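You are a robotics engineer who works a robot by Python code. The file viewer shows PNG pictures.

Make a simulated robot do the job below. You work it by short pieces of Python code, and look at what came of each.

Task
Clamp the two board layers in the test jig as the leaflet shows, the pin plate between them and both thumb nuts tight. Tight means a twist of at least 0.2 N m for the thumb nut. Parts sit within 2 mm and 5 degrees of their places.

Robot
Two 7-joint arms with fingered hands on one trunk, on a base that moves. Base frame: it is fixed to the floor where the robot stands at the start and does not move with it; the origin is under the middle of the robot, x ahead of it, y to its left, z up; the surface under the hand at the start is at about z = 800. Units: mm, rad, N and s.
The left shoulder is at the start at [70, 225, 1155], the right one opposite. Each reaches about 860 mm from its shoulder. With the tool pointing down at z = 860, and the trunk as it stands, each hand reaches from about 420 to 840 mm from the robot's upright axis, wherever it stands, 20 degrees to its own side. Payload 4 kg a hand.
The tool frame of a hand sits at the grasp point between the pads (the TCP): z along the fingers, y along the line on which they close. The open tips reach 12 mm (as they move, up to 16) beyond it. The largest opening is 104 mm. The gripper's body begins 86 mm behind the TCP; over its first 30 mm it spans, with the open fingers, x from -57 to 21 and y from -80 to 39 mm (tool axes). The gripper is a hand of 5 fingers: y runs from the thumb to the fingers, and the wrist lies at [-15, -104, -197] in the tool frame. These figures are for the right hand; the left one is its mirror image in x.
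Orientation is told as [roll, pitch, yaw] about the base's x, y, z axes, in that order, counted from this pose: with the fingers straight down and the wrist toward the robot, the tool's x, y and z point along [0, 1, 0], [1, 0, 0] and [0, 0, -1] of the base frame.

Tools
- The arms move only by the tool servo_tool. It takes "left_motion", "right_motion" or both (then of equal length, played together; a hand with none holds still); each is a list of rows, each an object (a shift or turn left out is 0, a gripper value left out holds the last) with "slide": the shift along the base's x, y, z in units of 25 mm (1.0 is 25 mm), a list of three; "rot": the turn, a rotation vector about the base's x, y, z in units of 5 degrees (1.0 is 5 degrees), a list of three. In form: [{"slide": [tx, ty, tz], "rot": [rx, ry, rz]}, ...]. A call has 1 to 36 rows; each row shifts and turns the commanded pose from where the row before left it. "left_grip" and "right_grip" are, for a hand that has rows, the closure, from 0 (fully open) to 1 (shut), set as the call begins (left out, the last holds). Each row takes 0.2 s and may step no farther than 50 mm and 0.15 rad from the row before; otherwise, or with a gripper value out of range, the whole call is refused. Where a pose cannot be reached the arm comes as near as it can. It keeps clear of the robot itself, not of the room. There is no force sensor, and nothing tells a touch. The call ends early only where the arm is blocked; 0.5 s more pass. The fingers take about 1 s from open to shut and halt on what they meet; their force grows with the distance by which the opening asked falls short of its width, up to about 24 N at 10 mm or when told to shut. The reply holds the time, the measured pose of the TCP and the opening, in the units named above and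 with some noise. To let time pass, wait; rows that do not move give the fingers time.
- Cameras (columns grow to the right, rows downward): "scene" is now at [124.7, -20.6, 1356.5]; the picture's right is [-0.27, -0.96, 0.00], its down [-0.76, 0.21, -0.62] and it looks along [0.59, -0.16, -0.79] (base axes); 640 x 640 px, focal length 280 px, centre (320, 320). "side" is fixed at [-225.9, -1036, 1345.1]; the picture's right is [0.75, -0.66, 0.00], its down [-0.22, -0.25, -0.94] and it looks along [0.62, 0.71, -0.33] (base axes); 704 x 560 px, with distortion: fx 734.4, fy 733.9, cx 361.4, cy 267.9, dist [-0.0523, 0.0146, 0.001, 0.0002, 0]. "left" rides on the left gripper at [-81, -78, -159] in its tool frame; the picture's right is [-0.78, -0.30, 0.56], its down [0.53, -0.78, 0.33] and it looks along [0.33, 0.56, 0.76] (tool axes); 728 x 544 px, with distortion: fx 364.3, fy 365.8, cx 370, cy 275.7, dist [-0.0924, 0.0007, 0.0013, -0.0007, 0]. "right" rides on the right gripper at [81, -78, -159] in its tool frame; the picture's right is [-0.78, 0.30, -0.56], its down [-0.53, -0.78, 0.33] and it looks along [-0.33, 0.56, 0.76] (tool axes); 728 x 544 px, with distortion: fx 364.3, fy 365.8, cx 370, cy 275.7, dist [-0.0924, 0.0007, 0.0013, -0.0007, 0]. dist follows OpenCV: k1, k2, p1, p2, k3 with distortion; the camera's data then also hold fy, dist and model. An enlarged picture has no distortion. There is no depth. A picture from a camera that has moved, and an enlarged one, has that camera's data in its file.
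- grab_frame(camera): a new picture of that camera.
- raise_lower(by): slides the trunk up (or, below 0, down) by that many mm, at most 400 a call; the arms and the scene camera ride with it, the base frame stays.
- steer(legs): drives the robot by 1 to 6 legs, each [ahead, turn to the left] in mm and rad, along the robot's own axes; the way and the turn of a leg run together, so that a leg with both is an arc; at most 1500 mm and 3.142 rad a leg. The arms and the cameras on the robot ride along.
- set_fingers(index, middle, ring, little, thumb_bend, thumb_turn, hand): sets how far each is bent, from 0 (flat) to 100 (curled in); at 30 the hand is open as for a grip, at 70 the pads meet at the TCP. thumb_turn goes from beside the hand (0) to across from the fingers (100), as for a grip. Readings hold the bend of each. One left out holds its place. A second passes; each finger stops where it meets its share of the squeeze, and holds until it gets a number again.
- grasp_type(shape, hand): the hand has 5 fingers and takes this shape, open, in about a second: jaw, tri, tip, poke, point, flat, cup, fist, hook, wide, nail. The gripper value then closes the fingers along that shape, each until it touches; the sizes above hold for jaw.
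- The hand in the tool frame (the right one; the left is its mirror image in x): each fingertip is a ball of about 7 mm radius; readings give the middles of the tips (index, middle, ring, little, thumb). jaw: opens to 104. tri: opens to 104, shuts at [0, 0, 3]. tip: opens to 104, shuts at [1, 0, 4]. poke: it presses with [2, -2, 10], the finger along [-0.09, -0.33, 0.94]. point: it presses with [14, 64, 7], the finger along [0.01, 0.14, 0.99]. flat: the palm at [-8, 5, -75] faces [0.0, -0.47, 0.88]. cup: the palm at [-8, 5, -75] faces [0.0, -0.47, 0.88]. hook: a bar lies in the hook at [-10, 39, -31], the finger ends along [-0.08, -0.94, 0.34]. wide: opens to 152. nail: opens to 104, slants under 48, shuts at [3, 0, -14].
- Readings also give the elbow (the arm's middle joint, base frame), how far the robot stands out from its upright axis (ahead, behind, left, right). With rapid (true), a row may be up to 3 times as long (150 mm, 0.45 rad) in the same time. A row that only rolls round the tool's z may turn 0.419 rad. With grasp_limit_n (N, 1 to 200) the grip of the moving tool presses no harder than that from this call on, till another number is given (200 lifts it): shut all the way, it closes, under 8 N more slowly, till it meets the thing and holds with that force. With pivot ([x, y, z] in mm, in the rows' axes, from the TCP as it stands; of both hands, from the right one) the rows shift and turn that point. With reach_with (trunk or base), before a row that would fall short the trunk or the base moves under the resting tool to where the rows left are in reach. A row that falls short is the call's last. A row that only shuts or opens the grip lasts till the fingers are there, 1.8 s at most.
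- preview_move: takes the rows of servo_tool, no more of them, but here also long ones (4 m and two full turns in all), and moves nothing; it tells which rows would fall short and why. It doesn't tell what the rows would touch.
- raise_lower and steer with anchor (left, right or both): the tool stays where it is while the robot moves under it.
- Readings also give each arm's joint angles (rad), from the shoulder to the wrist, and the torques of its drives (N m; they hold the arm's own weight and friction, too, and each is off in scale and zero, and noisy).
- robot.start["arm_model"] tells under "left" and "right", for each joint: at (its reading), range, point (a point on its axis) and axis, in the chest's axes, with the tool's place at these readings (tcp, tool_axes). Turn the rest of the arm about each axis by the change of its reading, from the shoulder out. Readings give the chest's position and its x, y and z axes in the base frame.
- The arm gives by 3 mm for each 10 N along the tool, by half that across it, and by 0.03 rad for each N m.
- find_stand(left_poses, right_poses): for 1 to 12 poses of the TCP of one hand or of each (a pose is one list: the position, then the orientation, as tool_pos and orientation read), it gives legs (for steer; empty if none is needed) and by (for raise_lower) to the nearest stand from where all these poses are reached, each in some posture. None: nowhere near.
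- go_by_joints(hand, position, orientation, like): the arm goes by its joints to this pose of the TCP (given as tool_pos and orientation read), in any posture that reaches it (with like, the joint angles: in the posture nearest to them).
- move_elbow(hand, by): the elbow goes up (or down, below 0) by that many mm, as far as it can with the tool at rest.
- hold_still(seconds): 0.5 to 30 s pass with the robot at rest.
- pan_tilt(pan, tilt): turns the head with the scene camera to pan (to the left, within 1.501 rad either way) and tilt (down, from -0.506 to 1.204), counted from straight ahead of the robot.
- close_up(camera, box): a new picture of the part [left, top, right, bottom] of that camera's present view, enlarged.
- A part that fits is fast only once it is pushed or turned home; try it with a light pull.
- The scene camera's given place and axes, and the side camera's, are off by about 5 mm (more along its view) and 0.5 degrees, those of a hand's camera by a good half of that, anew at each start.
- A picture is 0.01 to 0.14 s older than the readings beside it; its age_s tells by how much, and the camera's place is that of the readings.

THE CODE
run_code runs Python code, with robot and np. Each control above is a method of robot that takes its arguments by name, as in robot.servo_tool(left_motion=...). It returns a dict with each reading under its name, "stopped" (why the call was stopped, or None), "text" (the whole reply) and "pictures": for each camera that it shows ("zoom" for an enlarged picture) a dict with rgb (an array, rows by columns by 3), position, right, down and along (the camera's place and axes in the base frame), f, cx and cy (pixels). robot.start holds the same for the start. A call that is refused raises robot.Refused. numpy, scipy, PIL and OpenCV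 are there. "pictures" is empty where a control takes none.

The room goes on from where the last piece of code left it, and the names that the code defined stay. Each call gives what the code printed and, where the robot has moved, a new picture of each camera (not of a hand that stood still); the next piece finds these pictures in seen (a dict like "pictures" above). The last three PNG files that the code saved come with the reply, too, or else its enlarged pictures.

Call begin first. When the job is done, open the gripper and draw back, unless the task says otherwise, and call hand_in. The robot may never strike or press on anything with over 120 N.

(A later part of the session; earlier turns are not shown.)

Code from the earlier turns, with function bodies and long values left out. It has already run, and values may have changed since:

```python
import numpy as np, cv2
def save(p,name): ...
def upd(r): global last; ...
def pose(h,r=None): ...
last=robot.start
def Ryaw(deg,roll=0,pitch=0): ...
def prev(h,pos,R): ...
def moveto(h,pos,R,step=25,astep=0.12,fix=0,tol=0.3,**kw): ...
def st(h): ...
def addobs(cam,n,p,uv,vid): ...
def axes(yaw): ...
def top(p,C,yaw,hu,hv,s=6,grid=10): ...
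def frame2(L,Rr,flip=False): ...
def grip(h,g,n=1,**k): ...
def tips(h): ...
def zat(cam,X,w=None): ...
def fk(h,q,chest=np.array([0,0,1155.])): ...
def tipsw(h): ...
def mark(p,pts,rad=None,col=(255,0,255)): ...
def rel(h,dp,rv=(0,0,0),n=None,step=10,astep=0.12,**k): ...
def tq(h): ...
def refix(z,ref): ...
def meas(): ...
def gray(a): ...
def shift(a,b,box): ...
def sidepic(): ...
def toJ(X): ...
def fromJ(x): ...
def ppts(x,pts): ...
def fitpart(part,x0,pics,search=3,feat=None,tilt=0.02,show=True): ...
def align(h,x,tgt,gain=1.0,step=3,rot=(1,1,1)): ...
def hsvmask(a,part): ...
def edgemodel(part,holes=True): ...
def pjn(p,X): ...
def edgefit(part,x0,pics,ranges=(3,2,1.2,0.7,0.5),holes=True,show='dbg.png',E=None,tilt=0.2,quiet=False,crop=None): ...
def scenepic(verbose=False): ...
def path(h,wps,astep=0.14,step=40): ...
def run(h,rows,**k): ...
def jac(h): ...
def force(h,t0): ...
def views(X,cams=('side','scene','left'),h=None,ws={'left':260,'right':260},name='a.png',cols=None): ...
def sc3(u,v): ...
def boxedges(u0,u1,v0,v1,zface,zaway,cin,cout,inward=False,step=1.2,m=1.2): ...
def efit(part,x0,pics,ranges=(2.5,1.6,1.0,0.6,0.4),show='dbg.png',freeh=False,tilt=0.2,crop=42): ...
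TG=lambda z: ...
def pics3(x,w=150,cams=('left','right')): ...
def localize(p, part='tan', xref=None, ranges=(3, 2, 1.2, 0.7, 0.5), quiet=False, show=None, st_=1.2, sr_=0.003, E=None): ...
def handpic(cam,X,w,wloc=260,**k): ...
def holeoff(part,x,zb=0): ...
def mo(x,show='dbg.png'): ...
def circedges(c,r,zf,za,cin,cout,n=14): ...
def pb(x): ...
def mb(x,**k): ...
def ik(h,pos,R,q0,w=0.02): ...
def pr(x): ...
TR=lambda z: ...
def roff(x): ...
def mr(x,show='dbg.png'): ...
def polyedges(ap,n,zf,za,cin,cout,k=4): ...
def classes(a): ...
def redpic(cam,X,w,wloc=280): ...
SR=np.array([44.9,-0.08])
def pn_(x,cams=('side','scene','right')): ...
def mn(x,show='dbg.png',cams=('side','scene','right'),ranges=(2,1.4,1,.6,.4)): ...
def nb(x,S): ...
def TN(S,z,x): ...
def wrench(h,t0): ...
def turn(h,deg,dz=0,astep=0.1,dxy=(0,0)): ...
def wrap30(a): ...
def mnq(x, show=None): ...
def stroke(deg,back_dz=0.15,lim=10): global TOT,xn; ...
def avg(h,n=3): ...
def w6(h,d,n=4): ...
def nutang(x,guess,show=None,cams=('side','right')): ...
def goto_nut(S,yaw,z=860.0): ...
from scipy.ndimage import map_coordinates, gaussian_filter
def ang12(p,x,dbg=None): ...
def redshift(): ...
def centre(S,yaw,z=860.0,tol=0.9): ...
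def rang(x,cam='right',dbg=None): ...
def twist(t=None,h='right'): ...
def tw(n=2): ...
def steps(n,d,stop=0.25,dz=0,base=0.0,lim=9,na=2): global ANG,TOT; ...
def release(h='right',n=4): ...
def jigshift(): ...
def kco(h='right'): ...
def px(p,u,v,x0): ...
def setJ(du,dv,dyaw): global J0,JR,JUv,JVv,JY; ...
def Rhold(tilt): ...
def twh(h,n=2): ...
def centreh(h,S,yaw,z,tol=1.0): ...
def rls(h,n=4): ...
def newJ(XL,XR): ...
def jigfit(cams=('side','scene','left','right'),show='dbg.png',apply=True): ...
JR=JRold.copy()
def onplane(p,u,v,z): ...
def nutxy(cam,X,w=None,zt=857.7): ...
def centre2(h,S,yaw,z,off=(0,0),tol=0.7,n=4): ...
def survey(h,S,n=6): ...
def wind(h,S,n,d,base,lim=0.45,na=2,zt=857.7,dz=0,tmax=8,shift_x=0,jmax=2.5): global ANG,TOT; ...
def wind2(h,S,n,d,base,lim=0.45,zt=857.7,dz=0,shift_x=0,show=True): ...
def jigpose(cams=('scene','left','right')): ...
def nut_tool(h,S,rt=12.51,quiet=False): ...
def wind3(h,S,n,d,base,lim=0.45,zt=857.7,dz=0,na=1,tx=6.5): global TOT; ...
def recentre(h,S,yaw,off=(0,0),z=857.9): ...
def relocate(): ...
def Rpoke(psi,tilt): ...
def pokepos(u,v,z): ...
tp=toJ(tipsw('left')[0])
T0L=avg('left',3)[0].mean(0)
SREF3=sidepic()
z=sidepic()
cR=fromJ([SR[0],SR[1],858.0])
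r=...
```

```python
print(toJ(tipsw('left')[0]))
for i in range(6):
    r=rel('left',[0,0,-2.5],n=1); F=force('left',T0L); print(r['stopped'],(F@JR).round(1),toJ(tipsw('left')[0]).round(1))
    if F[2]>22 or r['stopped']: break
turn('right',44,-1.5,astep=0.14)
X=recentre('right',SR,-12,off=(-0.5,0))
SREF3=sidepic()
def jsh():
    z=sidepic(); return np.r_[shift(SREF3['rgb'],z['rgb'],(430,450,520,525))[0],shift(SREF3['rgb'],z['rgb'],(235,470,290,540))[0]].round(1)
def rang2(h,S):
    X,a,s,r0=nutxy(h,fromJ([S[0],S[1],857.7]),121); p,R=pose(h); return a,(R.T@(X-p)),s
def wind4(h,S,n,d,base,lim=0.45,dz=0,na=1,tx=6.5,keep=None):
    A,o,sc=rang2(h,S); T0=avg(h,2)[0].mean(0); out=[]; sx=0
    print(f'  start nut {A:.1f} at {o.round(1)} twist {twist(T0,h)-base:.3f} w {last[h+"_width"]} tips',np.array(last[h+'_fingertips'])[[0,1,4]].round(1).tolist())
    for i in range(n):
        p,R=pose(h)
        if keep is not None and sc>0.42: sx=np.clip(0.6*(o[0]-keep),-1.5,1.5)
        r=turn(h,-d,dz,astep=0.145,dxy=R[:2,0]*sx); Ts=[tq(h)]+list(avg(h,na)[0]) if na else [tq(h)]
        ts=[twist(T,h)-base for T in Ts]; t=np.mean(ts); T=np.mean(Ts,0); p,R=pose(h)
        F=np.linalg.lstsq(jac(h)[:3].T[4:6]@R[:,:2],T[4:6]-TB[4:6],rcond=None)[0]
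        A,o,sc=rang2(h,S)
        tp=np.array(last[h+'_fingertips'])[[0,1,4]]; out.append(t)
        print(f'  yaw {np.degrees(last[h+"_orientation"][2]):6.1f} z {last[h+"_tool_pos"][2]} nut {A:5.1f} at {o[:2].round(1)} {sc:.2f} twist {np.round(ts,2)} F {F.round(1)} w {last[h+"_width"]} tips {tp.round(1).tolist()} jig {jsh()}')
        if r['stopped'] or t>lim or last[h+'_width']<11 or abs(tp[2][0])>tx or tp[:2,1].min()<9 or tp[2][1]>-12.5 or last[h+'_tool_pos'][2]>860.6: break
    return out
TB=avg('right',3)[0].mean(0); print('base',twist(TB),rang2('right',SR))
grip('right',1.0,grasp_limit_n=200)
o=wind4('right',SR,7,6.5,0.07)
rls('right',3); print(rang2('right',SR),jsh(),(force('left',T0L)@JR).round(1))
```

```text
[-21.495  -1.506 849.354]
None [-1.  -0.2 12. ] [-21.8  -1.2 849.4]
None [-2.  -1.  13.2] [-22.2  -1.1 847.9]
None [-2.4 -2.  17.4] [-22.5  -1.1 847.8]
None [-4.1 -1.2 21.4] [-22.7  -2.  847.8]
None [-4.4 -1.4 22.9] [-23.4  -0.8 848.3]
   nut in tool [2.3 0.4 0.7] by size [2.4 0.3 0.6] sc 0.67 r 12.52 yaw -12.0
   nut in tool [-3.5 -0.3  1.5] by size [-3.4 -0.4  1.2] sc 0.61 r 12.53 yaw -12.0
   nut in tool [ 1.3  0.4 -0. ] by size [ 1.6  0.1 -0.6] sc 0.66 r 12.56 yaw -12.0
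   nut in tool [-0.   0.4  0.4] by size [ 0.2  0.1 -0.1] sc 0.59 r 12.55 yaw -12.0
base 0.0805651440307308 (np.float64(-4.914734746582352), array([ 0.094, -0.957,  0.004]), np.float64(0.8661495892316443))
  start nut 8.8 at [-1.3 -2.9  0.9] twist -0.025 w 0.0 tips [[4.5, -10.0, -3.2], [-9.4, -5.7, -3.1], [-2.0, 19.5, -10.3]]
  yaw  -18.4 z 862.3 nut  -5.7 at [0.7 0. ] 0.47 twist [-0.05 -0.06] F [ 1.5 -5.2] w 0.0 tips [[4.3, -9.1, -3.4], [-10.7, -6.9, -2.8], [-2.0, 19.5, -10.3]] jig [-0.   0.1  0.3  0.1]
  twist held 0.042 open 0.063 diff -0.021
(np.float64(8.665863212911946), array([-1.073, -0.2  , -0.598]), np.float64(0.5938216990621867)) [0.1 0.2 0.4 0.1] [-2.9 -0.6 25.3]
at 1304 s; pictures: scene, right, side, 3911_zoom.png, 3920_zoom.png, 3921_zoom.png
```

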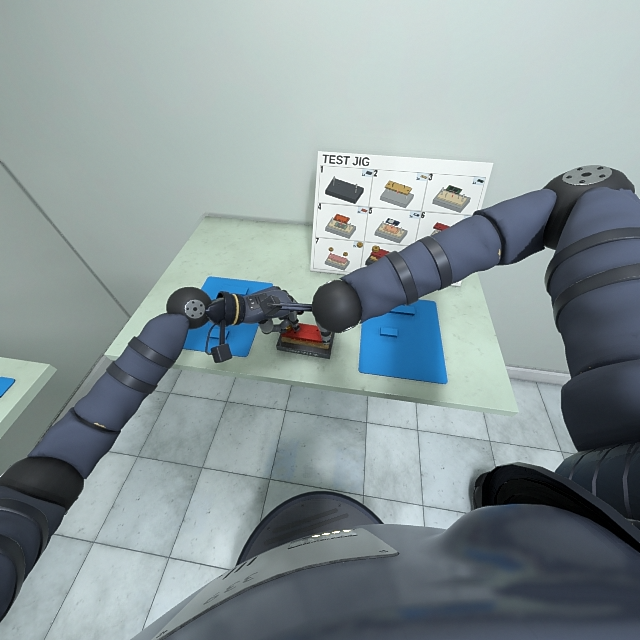

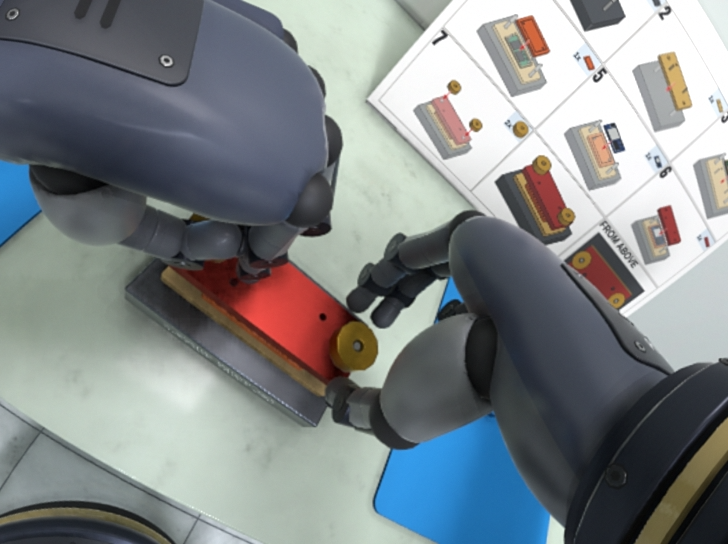

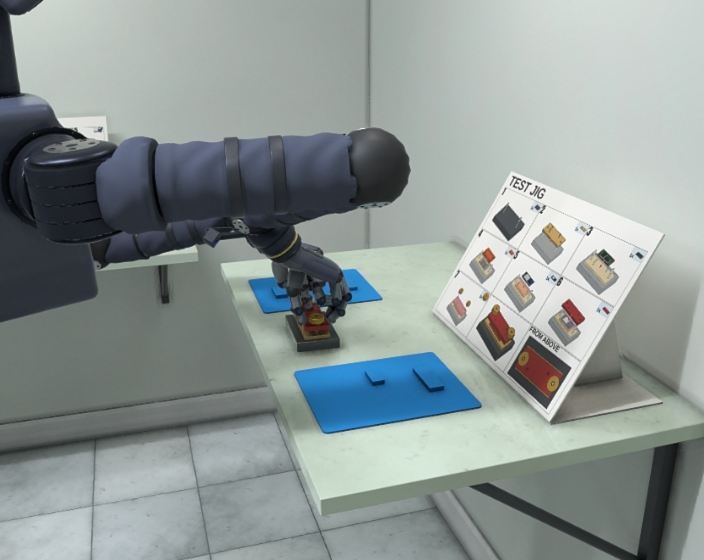

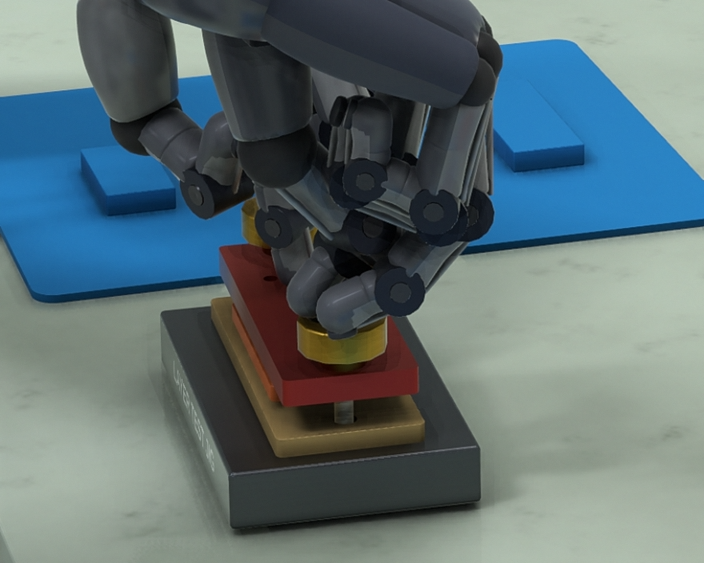

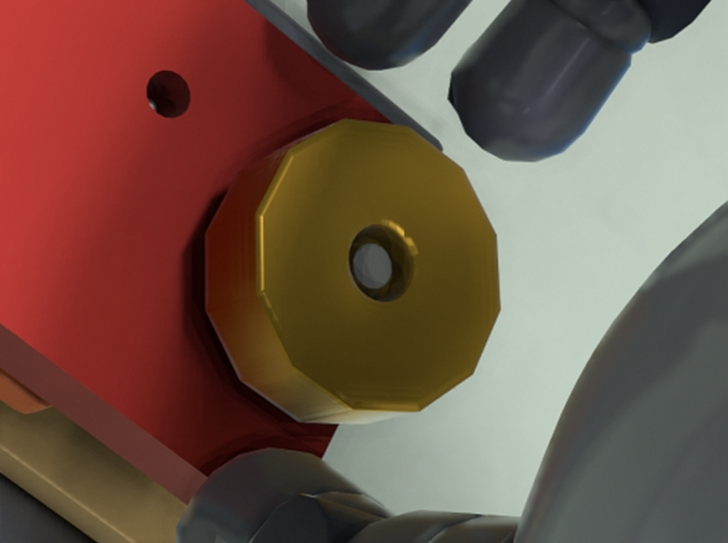

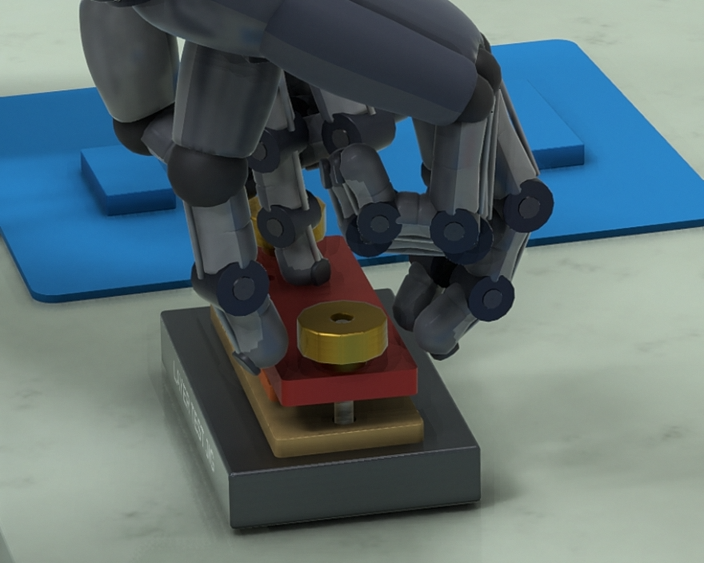

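```python
X=recentre('right',SR,-12,off=(-0.5,0),z=856.3)
TB=avg('right',3)[0].mean(0); print('base',twist(TB),rang2('right',SR)); st('right')
grip('right',0.80,grasp_limit_n=200); tips('right')
grip('right',0.90); tips('right')
grip('right',0.96); tips('right')
q=zat('side',fromJ([SR[0],SR[1],852]),80); p=zat('right',fromJ([SR[0],SR[1],852]),200); save(np.hstack([q['rgb'][:540],p['rgb'][:540]]),'b.png')
if last['right_width']>11: o=wind4('right',SR,7,6.5,0.07)
q=zat('side',fromJ([SR[0],SR[1],852]),80); p=zat('right',fromJ([SR[0],SR[1],852]),200); save(np.hstack([q['rgb'][:540],p['rgb'][:540]]),'c.png')
rls('right',3); print(rang2('right',SR),jsh(),(force('left',T0L)@JR).round(1))
```

```text
nut in tool [ 0.4 -2.4  0.4] by size [ 0.4 -2.5  0.3] sc 0.71 r 12.52 yaw -12.0
   nut in tool [-3.5  1.  -2.1] by size [-2.9  0.5 -3.2] sc 0.66 r 12.59 yaw -12.1
   nut in tool [-0.8  0.9 -1. ] by size [ 0.1  0.1 -2.7] sc 0.59 r 12.65 yaw -12.0
   nut in tool [ 1.3  0.7 -3.3] by size [ 1.4  0.6 -3.6] sc 0.72 r 12.54 yaw -12.1
base 0.0881899987162999 (np.float64(5.743566747761636), array([ 1.28 ,  0.943, -3.002]), np.float64(0.7203911507728933))
right [ 468.1 -134.9  854.7] [ -0.057   0.057 -12.089] w 36.4 q [ 1.658  0.672 -2.033  2.199  0.737 -1.386  1.939] t 1312.7
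   w 20.0 tips [[8.2, 13.7, 3.2], [-8.7, 13.4, 1.9], [-24.6, -6.7, -60.8], [-37.6, -6.5, -65.6], [-1.1, -14.5, 2.1]] bend [65.0, 66.0, 99.0, 99.0, 62.0, 100.0]
   w 16.6 tips [[9.0, 13.6, 4.3], [-10.0, 9.8, 2.4], [-25.1, -5.5, -63.8], [-37.0, -6.0, -68.0], [-1.8, -12.8, 0.7]] bend [65.0, 69.0, 100.0, 100.0, 63.0, 100.0]
   w 9.1 tips [[10.2, 13.4, 4.6], [-11.3, 4.0, 0.8], [-24.5, -4.9, -65.6], [-38.1, -4.5, -69.8], [-3.6, -10.5, 0.5]] bend [63.0, 72.0, 100.0, 100.0, 66.0, 100.0]
  twist held 0.143 open 0.043 diff 0.101
(np.float64(12.442647525491802), array([ 1.247,  0.108, -1.904]), np.float64(0.6494678189087115)) [-0.2 -0.1 -1.7 -0.1] [-4.2 -1.8 22.6]
at 1323 s; pictures: scene, right, side, b.png, c.png
```

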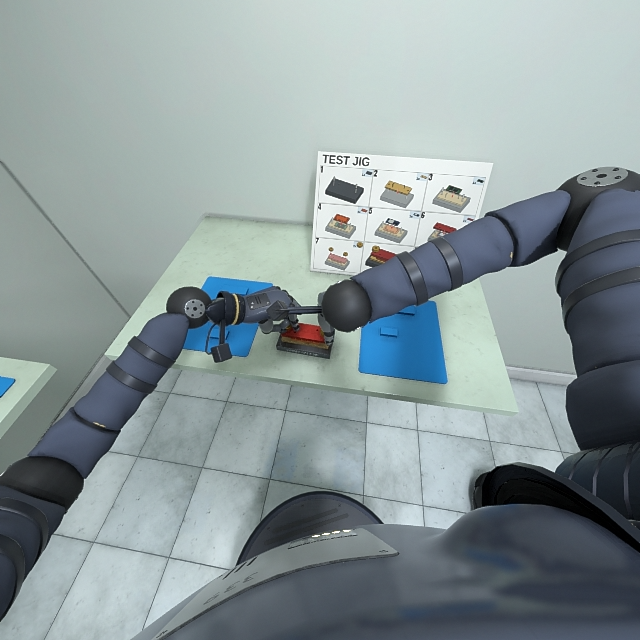

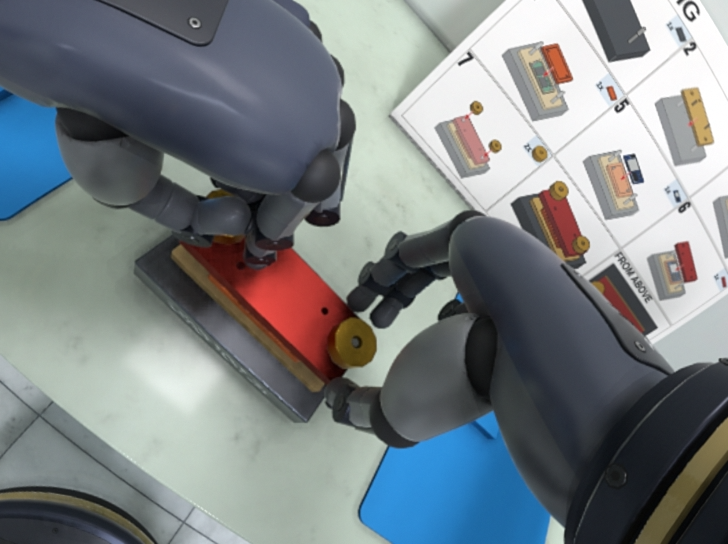

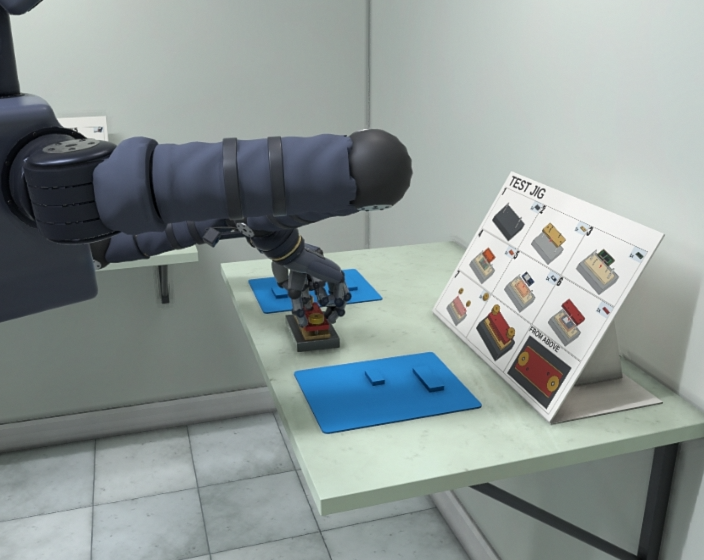

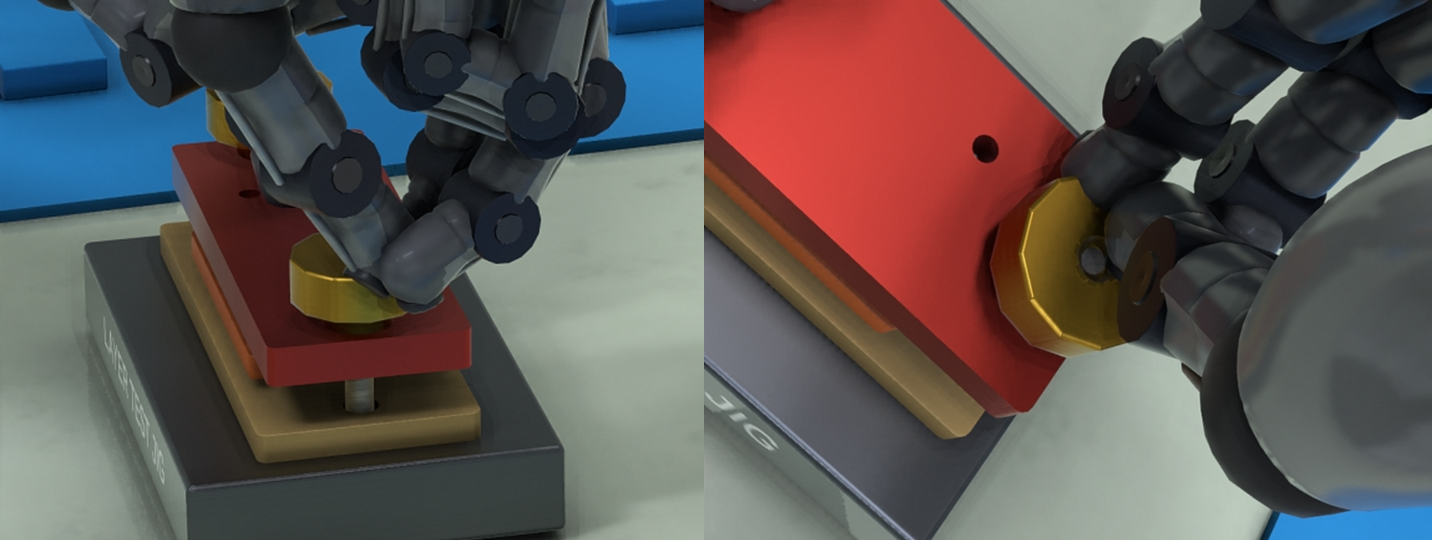

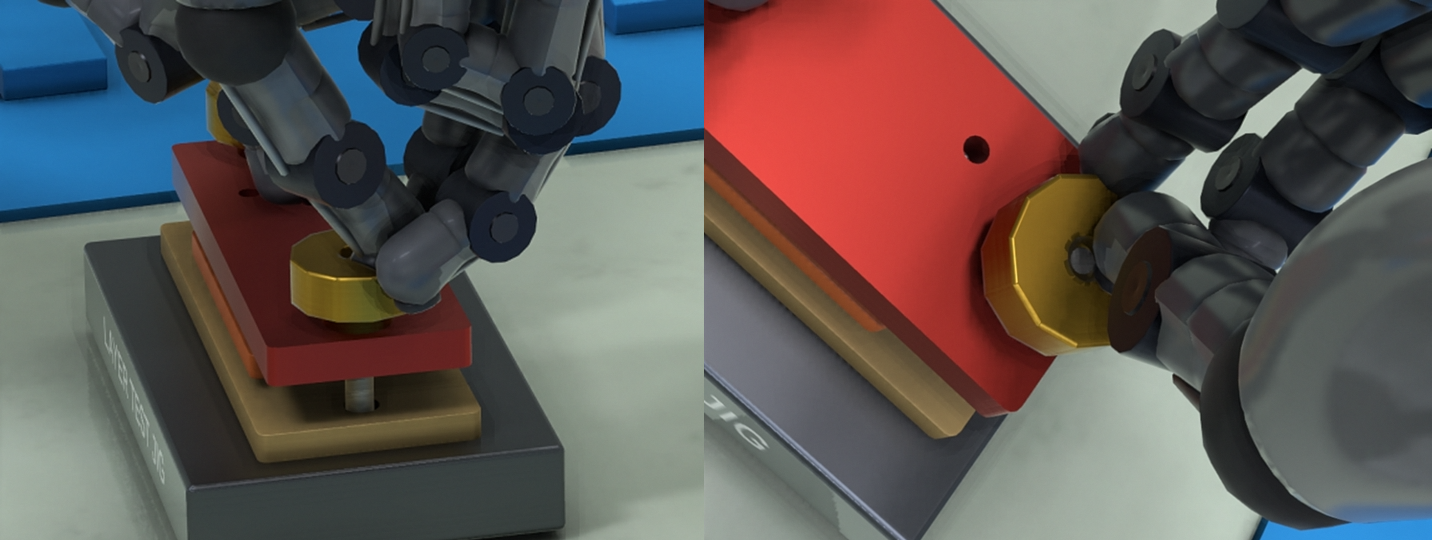

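```python
rel('right',[0,0,3],n=1)
x0=np.array([SR[0],SR[1],857.7])
for i in range(3): print(rang2('right',SR), rang(x0,'right'))
p=zat('right',fromJ([SR[0],SR[1],857]),121); q=zat('side',fromJ([SR[0],SR[1],852]),60); save(np.hstack([q['rgb'][:540],p['rgb'][:540]]),'b.png')
print(last['text'])
```

```text
(np.float64(8.649588648056328), array([ 1.778, -1.036,  1.001]), np.float64(0.7843384508309037)) (np.float64(8.576055164323614), array([ 0.361,  0.009, 12.618]), np.float64(0.7612732816959588))
(np.float64(8.554166144606672), array([ 1.718, -1.126,  1.002]), np.float64(0.7867634863415007)) (np.float64(8.530280464085287), array([ 0.345,  0.037, 12.621]), np.float64(0.7721066113783996))
(np.float64(8.615691931568161), array([ 1.763, -0.99 ,  1.001]), np.float64(0.7912425667897054)) (np.float64(8.117446941909348), array([ 0.425, -0.342, 12.665]), np.float64(0.7397330489234482))
clock: 1325.8
left_tool_pos: [501.6, -70.4, 849.0]
left_orientation: [0.015, -0.44, -1.432]
left_width: 0.0
left_shape: poke
left_bend: [70.0, 93.0, 95.0, 96.0, 100.0, 100.0]
left_fingertips: [[-1.6, 0.5, 2.5], [9.1, -4.0, -47.1], [25.2, -6.0, -54.6], [36.5, -7.7, -61.9], [-5.8, -3.1, -41.2]]
left_joint angles: [0.67, 0.342, -0.829, 1.628, 1.367, -0.948, -0.731]
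left_joint torques: [4.84, 1.1, -2.52, -0.91, -1.31, -1.85, -0.17]
left_elbow: [279.1, 321.8, 911.7]
right_tool_pos: [469.6, -134.9, 858.7]
right_orientation: [-0.003, 0.006, -0.211]
right_width: 35.4
right_shape: tri
right_bend: [56.0, 57.0, 95.0, 96.0, 57.0, 100.0]
right_fingertips: [[8.6, 24.4, 4.3], [-8.7, 24.5, 3.7], [-25.2, -7.1, -54.7], [-36.6, -8.5, -61.9], [-0.3, -25.8, 3.3]]
right_joint angles: [1.665, 0.675, -2.026, 2.201, 0.752, -1.388, 1.93]
right_joint torques: [13.89, -0.1, 8.44, 0.7, -0.61, -0.18, 0.08]
right_elbow: [336.8, -415.5, 1172.3]
right joints allow a turn about the tool's z of: [1.396, -1.047]
trunk travel left (down, up): [-648.0, 292.0]
robot x, y, heading: [-0.8, 0.5, 0.0]
stands out: [560.0, 270.0, 399.0, 491.0]
chest position: [-0.3, -0.4, 1152.7]
chest axes: [[1.0, 0.0, 0.0016], [0.0, 1.0, -0.0008], [-0.0016, 0.0008, 1.0]]
head pan, tilt: [-0.269, 0.908]
at 1331 s; pictures: scene, side, b.png
```

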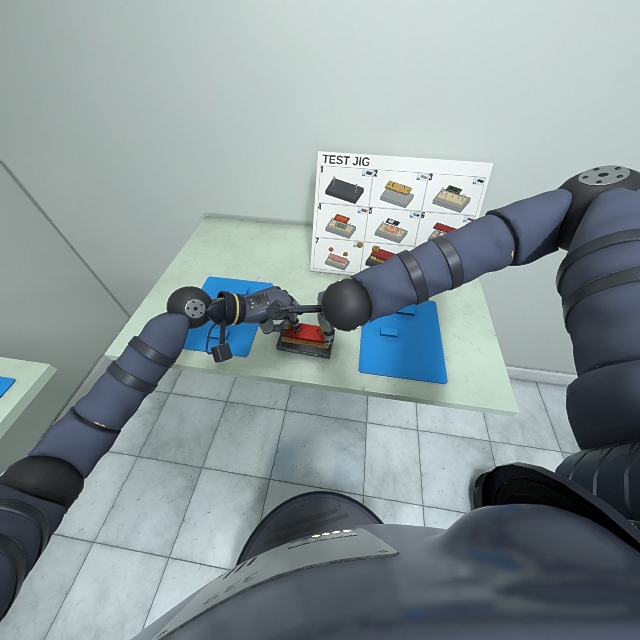

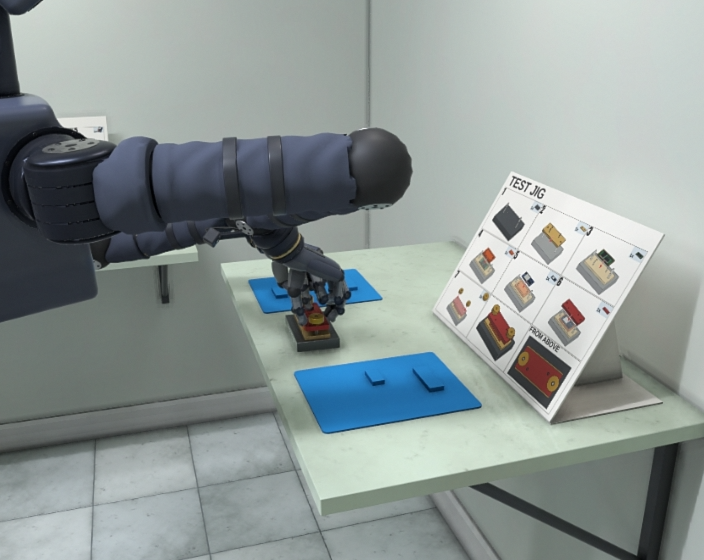

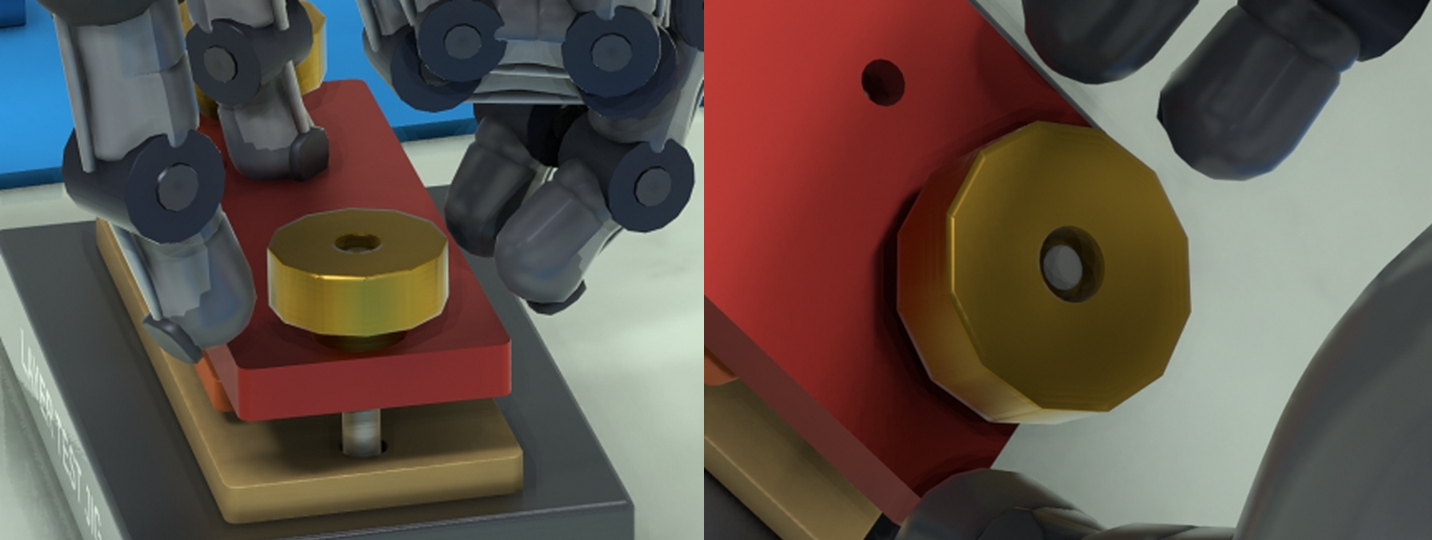

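```python
def recentre(h,S,yaw,off=(0,0),z=857.3,n=8,tx=0.7,ty=1.3,tz=0.9):
    y0=np.degrees(last[h+'_orientation'][2])
    if abs(y0-yaw)>1: turn(h,yaw-y0,astep=0.14)
    H=[]
    for k in range(n):
        X,t=nut_tool(h,S,quiet=True); p,R=pose(h); e=np.r_[t[:2]-np.array(off),z-p[2]]
        if abs(e[0])<tx and abs(e[1])<ty and abs(e[2])<tz: break
        g=1.0 if np.abs(e).max()>3.5 else 0.45
        rel(h,g*np.r_[(R[:2,:2]@e[:2]),e[2]],n=1)
    else: X,t=nut_tool(h,S,quiet=True)
    print('   centred after',k,'nut in tool',t.round(1),'z',last[h+'_tool_pos'][2]); return t
def quick(h,deg,g=1.0,lim=200,rows=2,base=0.07):
    mv=[{'slide':[0,0,0]}]+[{'rot':[0,0,-deg/rows/5]} for i in range(rows)]
    r=robot.servo_tool(**{h+'_motion':mv,h+'_grip':g,'grasp_limit_n':lim})
    r2=robot.servo_tool(**{h+'_motion':[{'slide':[0,0,0]}],h+'_grip':0.66})
    upd(r); T=tq(h); t=twist(T,h); tp=np.array(last[h+'_fingertips'])[[0,1,4]]; y1=np.degrees(last[h+'_orientation'][2]); w=last[h+'_width']; c=last['clock']; p,R=pose(h)
    upd(r2); T2=avg(h,2)[0].mean(0); t2=twist(T2,h)
    F=np.linalg.lstsq(jac(h)[:3].T[4:6]@R[:,:2],T[4:6]-T2[4:6],rcond=None)[0]
    print(f'   {r["stopped"]} twist {t-t2:.3f} F {F.round(1)} yawlag {y1-np.degrees(last[h+"_orientation"][2]):.2f} w {w} tips {tp.round(1).tolist()} t {c}')
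t=recentre('right',SR,-12,off=(-1.5,0)); a0=rang2('right',SR); print(a0, last['clock'])
quick('right',30,rows=4)
turn('right',30,astep=0.14); print(rang2('right',SR),jsh(),(force('left',T0L)@JR).round(1))
```

```text
centred after 3 nut in tool [-1.7  0.6 -1.2] z 856.5
(np.float64(12.480054870263126), array([-1.686,  0.624, -1.199]), np.float64(0.6312540924160909)) 1337.2
   None twist 0.143 F [ 10.7 -10.3] yawlag -0.17 w 5.3 tips [[9.9, 9.5, 2.9], [-7.1, 5.0, 1.2], [-2.1, 5.1, -3.5]] t 1340.5
(np.float64(-5.343051369579257), array([-0.812,  0.178,  0.001]), np.float64(0.6695776652730339)) [-1.4 -0.9 -2.4 -1.1] [-3.7 -1.9 22.2]
at 1345 s; pictures: scene, right, side, 3995_zoom.png, 4002_zoom.png, 4003_zoom.png
```

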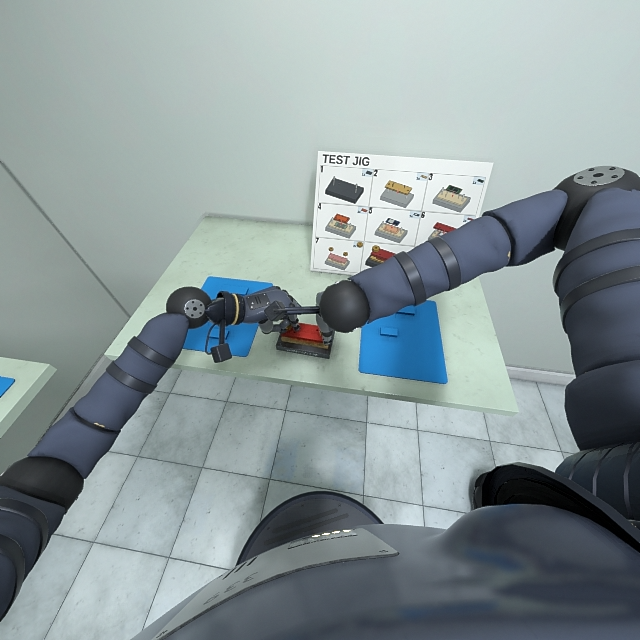

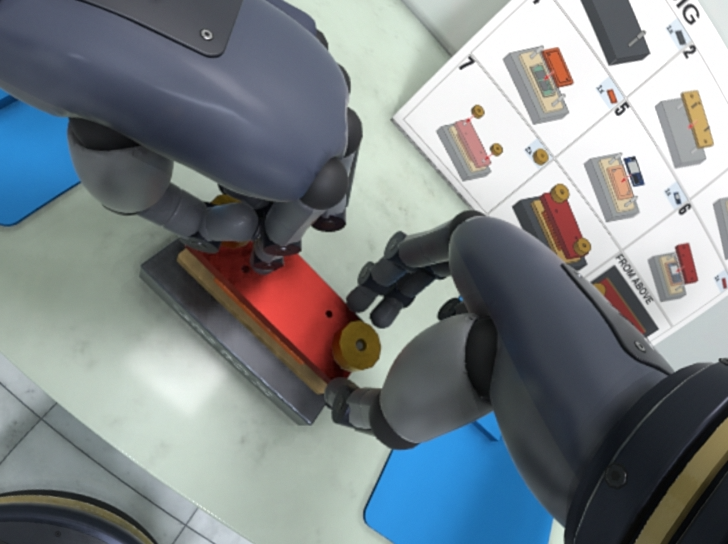

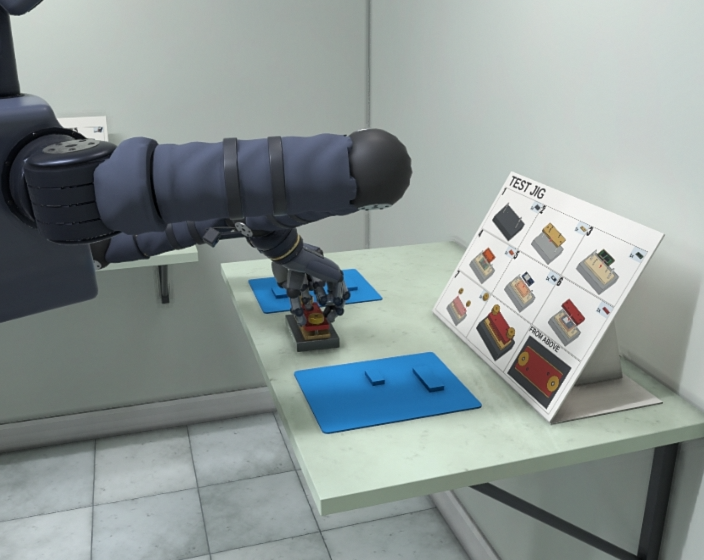

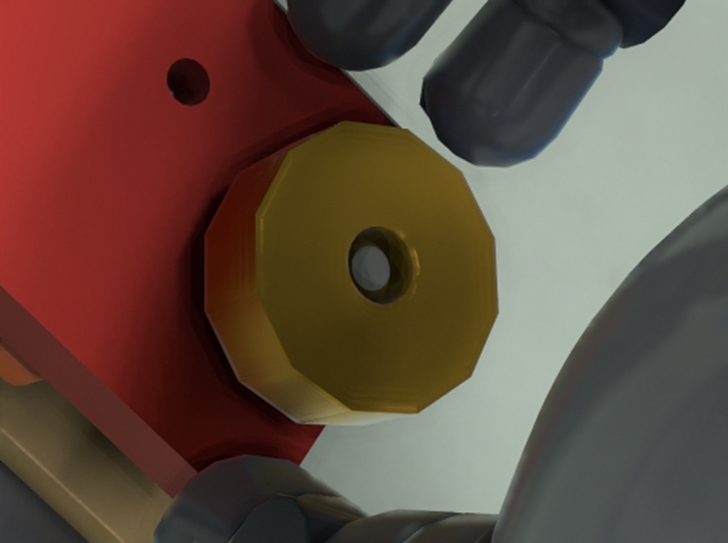

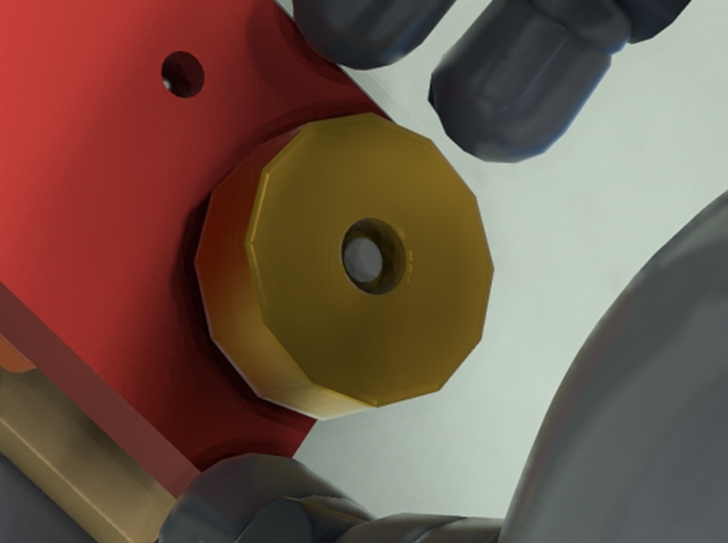

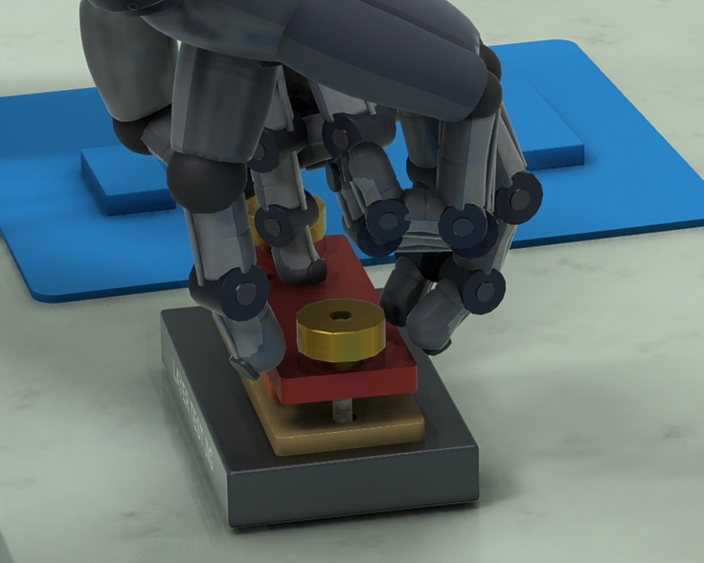

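```python
import os,glob
from PIL import Image
fs=sorted(glob.glob('**/39[89]*_zoom.png',recursive=True))[-5:]; print(os.getcwd(),fs,len(glob.glob('*.png')))
p=zat('right',fromJ([SR[0],SR[1],857.7]),121)
g=p['rgb'].astype(float).sum(2); hp=gaussian_filter(g,1.5)-gaussian_filter(g,12)
save(np.hstack([p['rgb'],np.repeat(np.clip(128+hp*25,0,255).astype('uint8')[...,None],3,2)]),'a.png')
```

```text
/workdir/runs/start0 ['pics/3987_zoom.png', 'pics/398_zoom.png', 'pics/3990_zoom.png', 'pics/3993_zoom.png', 'pics/3995_zoom.png'] 12
at 1345 s; pictures: a.png
```

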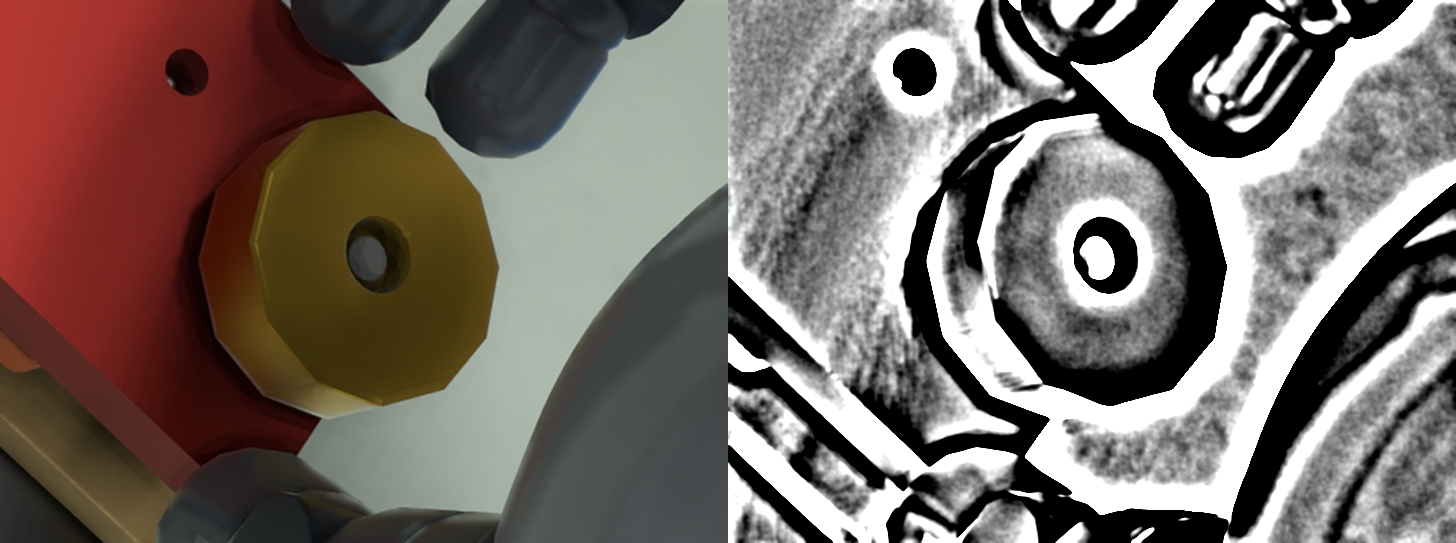

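```python
fs=sorted([(int(os.path.basename(f).split('_')[0]),f) for f in glob.glob('pics/*_zoom.png')])
fs=[(n,f) for n,f in fs if n>=3830]
ims=[]
for n,f in fs:
    im=np.array(Image.open(f).convert('RGB'))
    if im.shape[1]!=728: continue
    c=im[200:340,300:440].reshape(-1,3).mean(0)
    if c[0]>c[2]*2.2 and c[1]>c[2]*1.8:
        t=cv2.resize(im[80:460,170:550],(245,245),interpolation=cv2.INTER_AREA); t=np.clip(t*1.5,0,255).astype('uint8'); cv2.putText(t,str(n),(4,18),0,0.6,(255,255,255),2); ims.append(t)
print(len(ims))
while len(ims)%8: ims.append(np.zeros_like(ims[0]))
save(np.vstack([np.hstack(ims[i:i+8]) for i in range(0,len(ims),8)]),'a.png')
```

```text
33
at 1345 s; pictures: a.png
```

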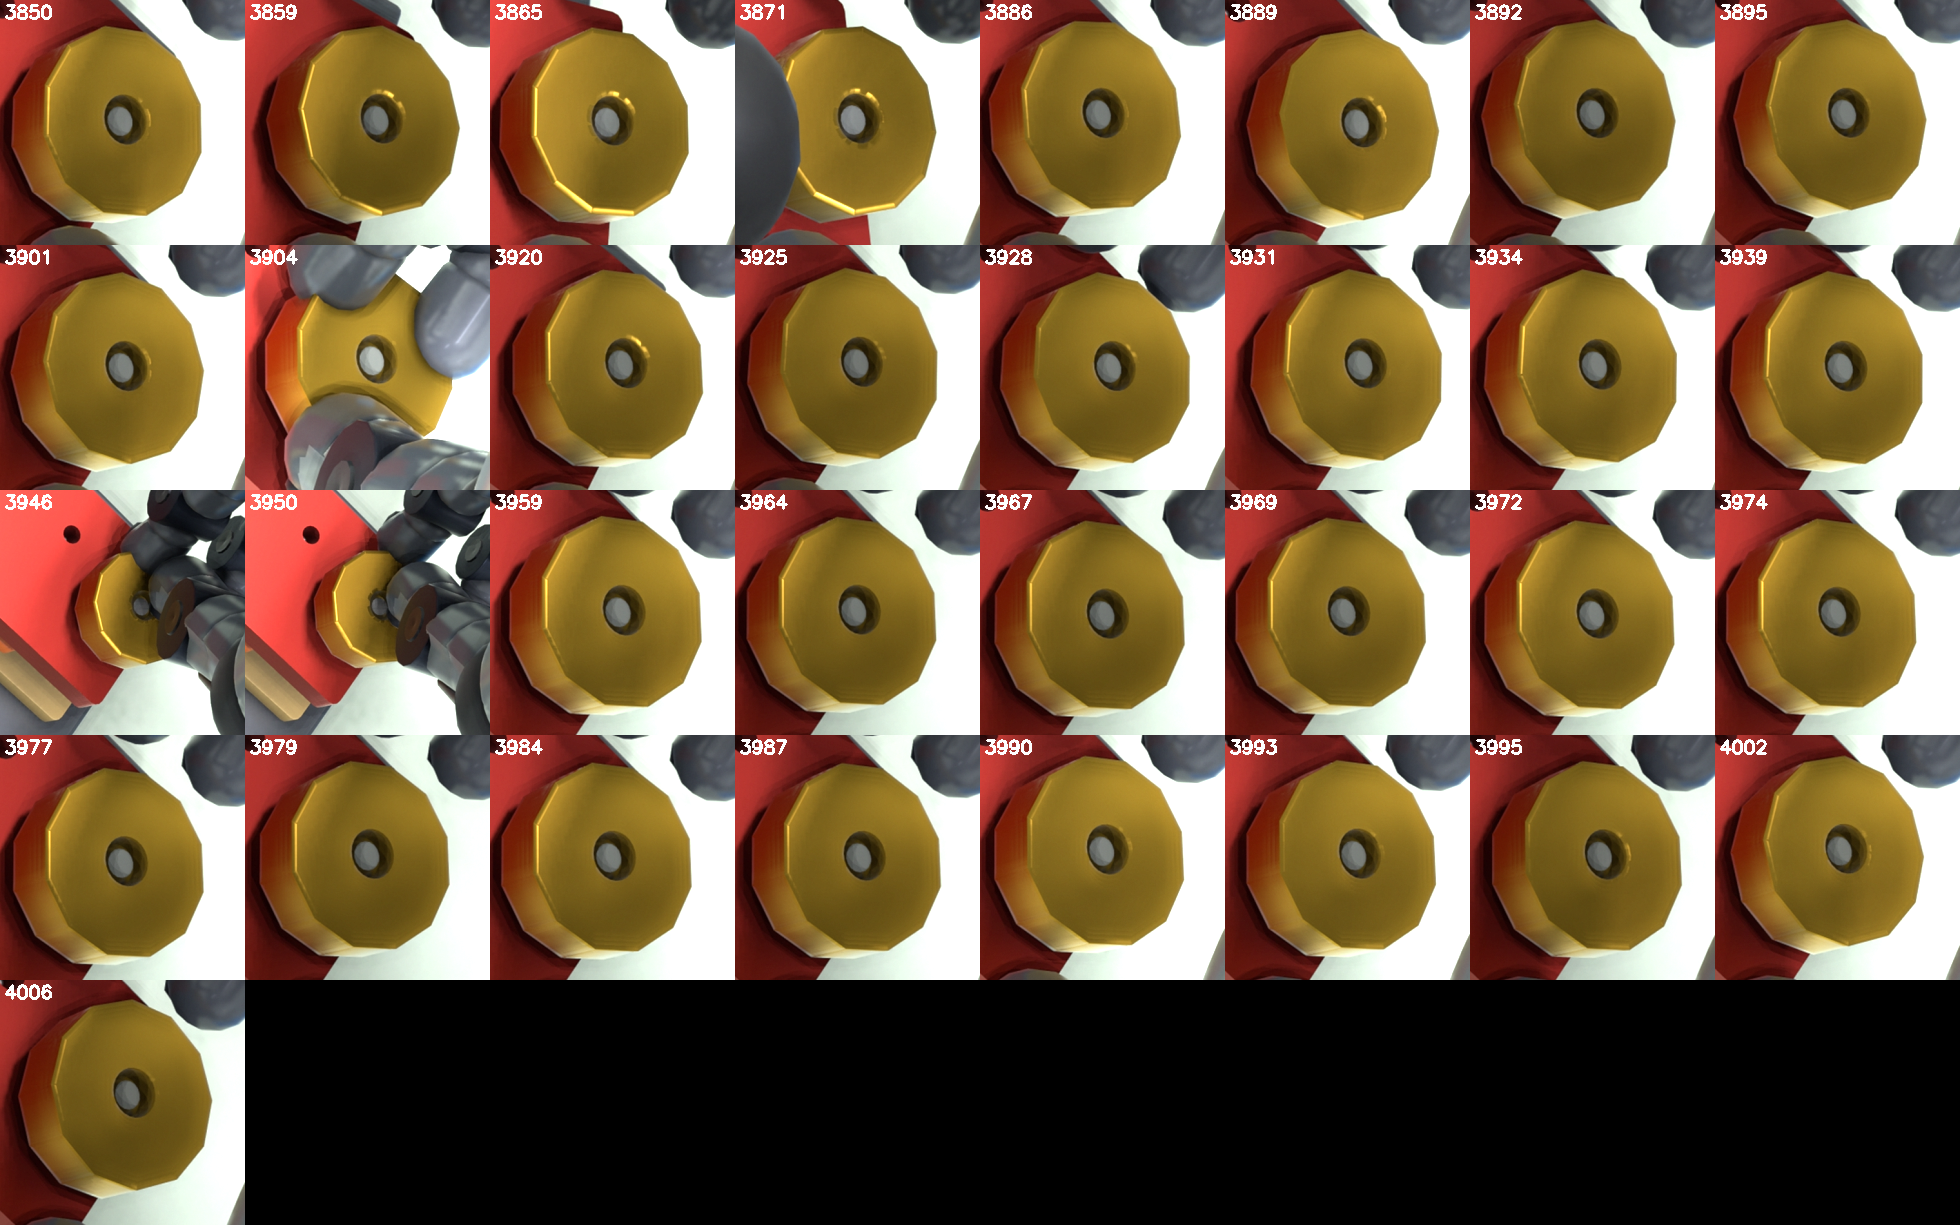

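```python
import inspect
st('left'); st('right')
print(force('left',T0L))
print(rang2('right',SR))
ps=views(fromJ([0,0,850]),cams=('side','scene','right'))
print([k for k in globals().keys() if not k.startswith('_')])
```

```text
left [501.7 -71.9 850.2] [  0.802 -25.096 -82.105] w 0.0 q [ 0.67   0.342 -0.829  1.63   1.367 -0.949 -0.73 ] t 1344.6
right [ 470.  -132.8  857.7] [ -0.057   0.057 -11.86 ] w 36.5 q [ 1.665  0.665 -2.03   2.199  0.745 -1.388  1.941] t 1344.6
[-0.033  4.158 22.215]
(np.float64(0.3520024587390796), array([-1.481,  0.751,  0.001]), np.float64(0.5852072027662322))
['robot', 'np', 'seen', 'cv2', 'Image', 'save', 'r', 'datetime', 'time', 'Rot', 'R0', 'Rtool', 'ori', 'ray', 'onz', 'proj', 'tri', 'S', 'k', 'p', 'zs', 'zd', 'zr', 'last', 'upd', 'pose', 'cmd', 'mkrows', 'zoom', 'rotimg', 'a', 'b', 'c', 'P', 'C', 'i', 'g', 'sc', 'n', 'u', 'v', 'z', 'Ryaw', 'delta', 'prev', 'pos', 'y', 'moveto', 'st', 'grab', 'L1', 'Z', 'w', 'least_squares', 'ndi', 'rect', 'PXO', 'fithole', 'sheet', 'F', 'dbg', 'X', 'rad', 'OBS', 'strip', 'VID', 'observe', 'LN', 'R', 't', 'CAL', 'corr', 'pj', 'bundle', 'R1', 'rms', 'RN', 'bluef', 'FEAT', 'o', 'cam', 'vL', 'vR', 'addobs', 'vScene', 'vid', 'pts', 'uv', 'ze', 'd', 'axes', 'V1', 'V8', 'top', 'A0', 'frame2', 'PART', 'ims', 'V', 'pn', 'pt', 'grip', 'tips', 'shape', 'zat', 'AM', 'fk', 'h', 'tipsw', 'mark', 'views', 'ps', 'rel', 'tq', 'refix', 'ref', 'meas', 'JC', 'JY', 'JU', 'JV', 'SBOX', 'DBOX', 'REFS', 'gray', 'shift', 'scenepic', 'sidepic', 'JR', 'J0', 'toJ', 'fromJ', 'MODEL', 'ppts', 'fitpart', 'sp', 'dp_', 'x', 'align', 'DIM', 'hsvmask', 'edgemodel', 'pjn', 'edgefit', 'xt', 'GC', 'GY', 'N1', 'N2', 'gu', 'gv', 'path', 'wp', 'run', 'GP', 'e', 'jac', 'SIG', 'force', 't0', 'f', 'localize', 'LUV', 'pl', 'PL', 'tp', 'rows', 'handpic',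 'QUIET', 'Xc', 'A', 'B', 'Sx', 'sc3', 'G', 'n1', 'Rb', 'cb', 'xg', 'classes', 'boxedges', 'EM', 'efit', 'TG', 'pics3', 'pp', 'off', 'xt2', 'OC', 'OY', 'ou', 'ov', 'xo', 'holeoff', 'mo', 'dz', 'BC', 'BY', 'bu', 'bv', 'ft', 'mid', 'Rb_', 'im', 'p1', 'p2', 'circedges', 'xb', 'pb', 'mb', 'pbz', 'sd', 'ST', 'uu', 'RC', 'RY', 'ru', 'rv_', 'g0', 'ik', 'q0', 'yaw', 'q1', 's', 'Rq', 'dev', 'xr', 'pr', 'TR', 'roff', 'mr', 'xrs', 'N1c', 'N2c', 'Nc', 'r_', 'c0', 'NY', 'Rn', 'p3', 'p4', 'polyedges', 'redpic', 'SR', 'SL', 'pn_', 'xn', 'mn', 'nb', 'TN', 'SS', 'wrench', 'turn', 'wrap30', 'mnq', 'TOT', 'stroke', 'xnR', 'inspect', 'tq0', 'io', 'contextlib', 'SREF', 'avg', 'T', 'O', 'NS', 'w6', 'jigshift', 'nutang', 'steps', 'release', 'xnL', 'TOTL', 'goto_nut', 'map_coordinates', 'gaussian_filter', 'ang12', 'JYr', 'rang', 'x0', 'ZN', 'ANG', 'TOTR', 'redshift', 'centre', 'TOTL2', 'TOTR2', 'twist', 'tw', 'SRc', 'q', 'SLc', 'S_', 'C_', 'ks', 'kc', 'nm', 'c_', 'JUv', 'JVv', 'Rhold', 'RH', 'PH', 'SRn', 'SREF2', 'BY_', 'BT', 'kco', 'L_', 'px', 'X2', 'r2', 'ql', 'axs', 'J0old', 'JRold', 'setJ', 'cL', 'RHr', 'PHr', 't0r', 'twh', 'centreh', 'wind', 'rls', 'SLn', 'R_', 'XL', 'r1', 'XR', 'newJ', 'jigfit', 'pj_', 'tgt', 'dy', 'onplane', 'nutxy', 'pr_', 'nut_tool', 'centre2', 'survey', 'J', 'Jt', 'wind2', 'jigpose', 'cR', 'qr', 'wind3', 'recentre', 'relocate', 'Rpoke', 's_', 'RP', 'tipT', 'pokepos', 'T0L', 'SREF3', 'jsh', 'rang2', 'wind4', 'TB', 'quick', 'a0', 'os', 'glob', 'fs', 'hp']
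at 1345 s; pictures: a.png
```

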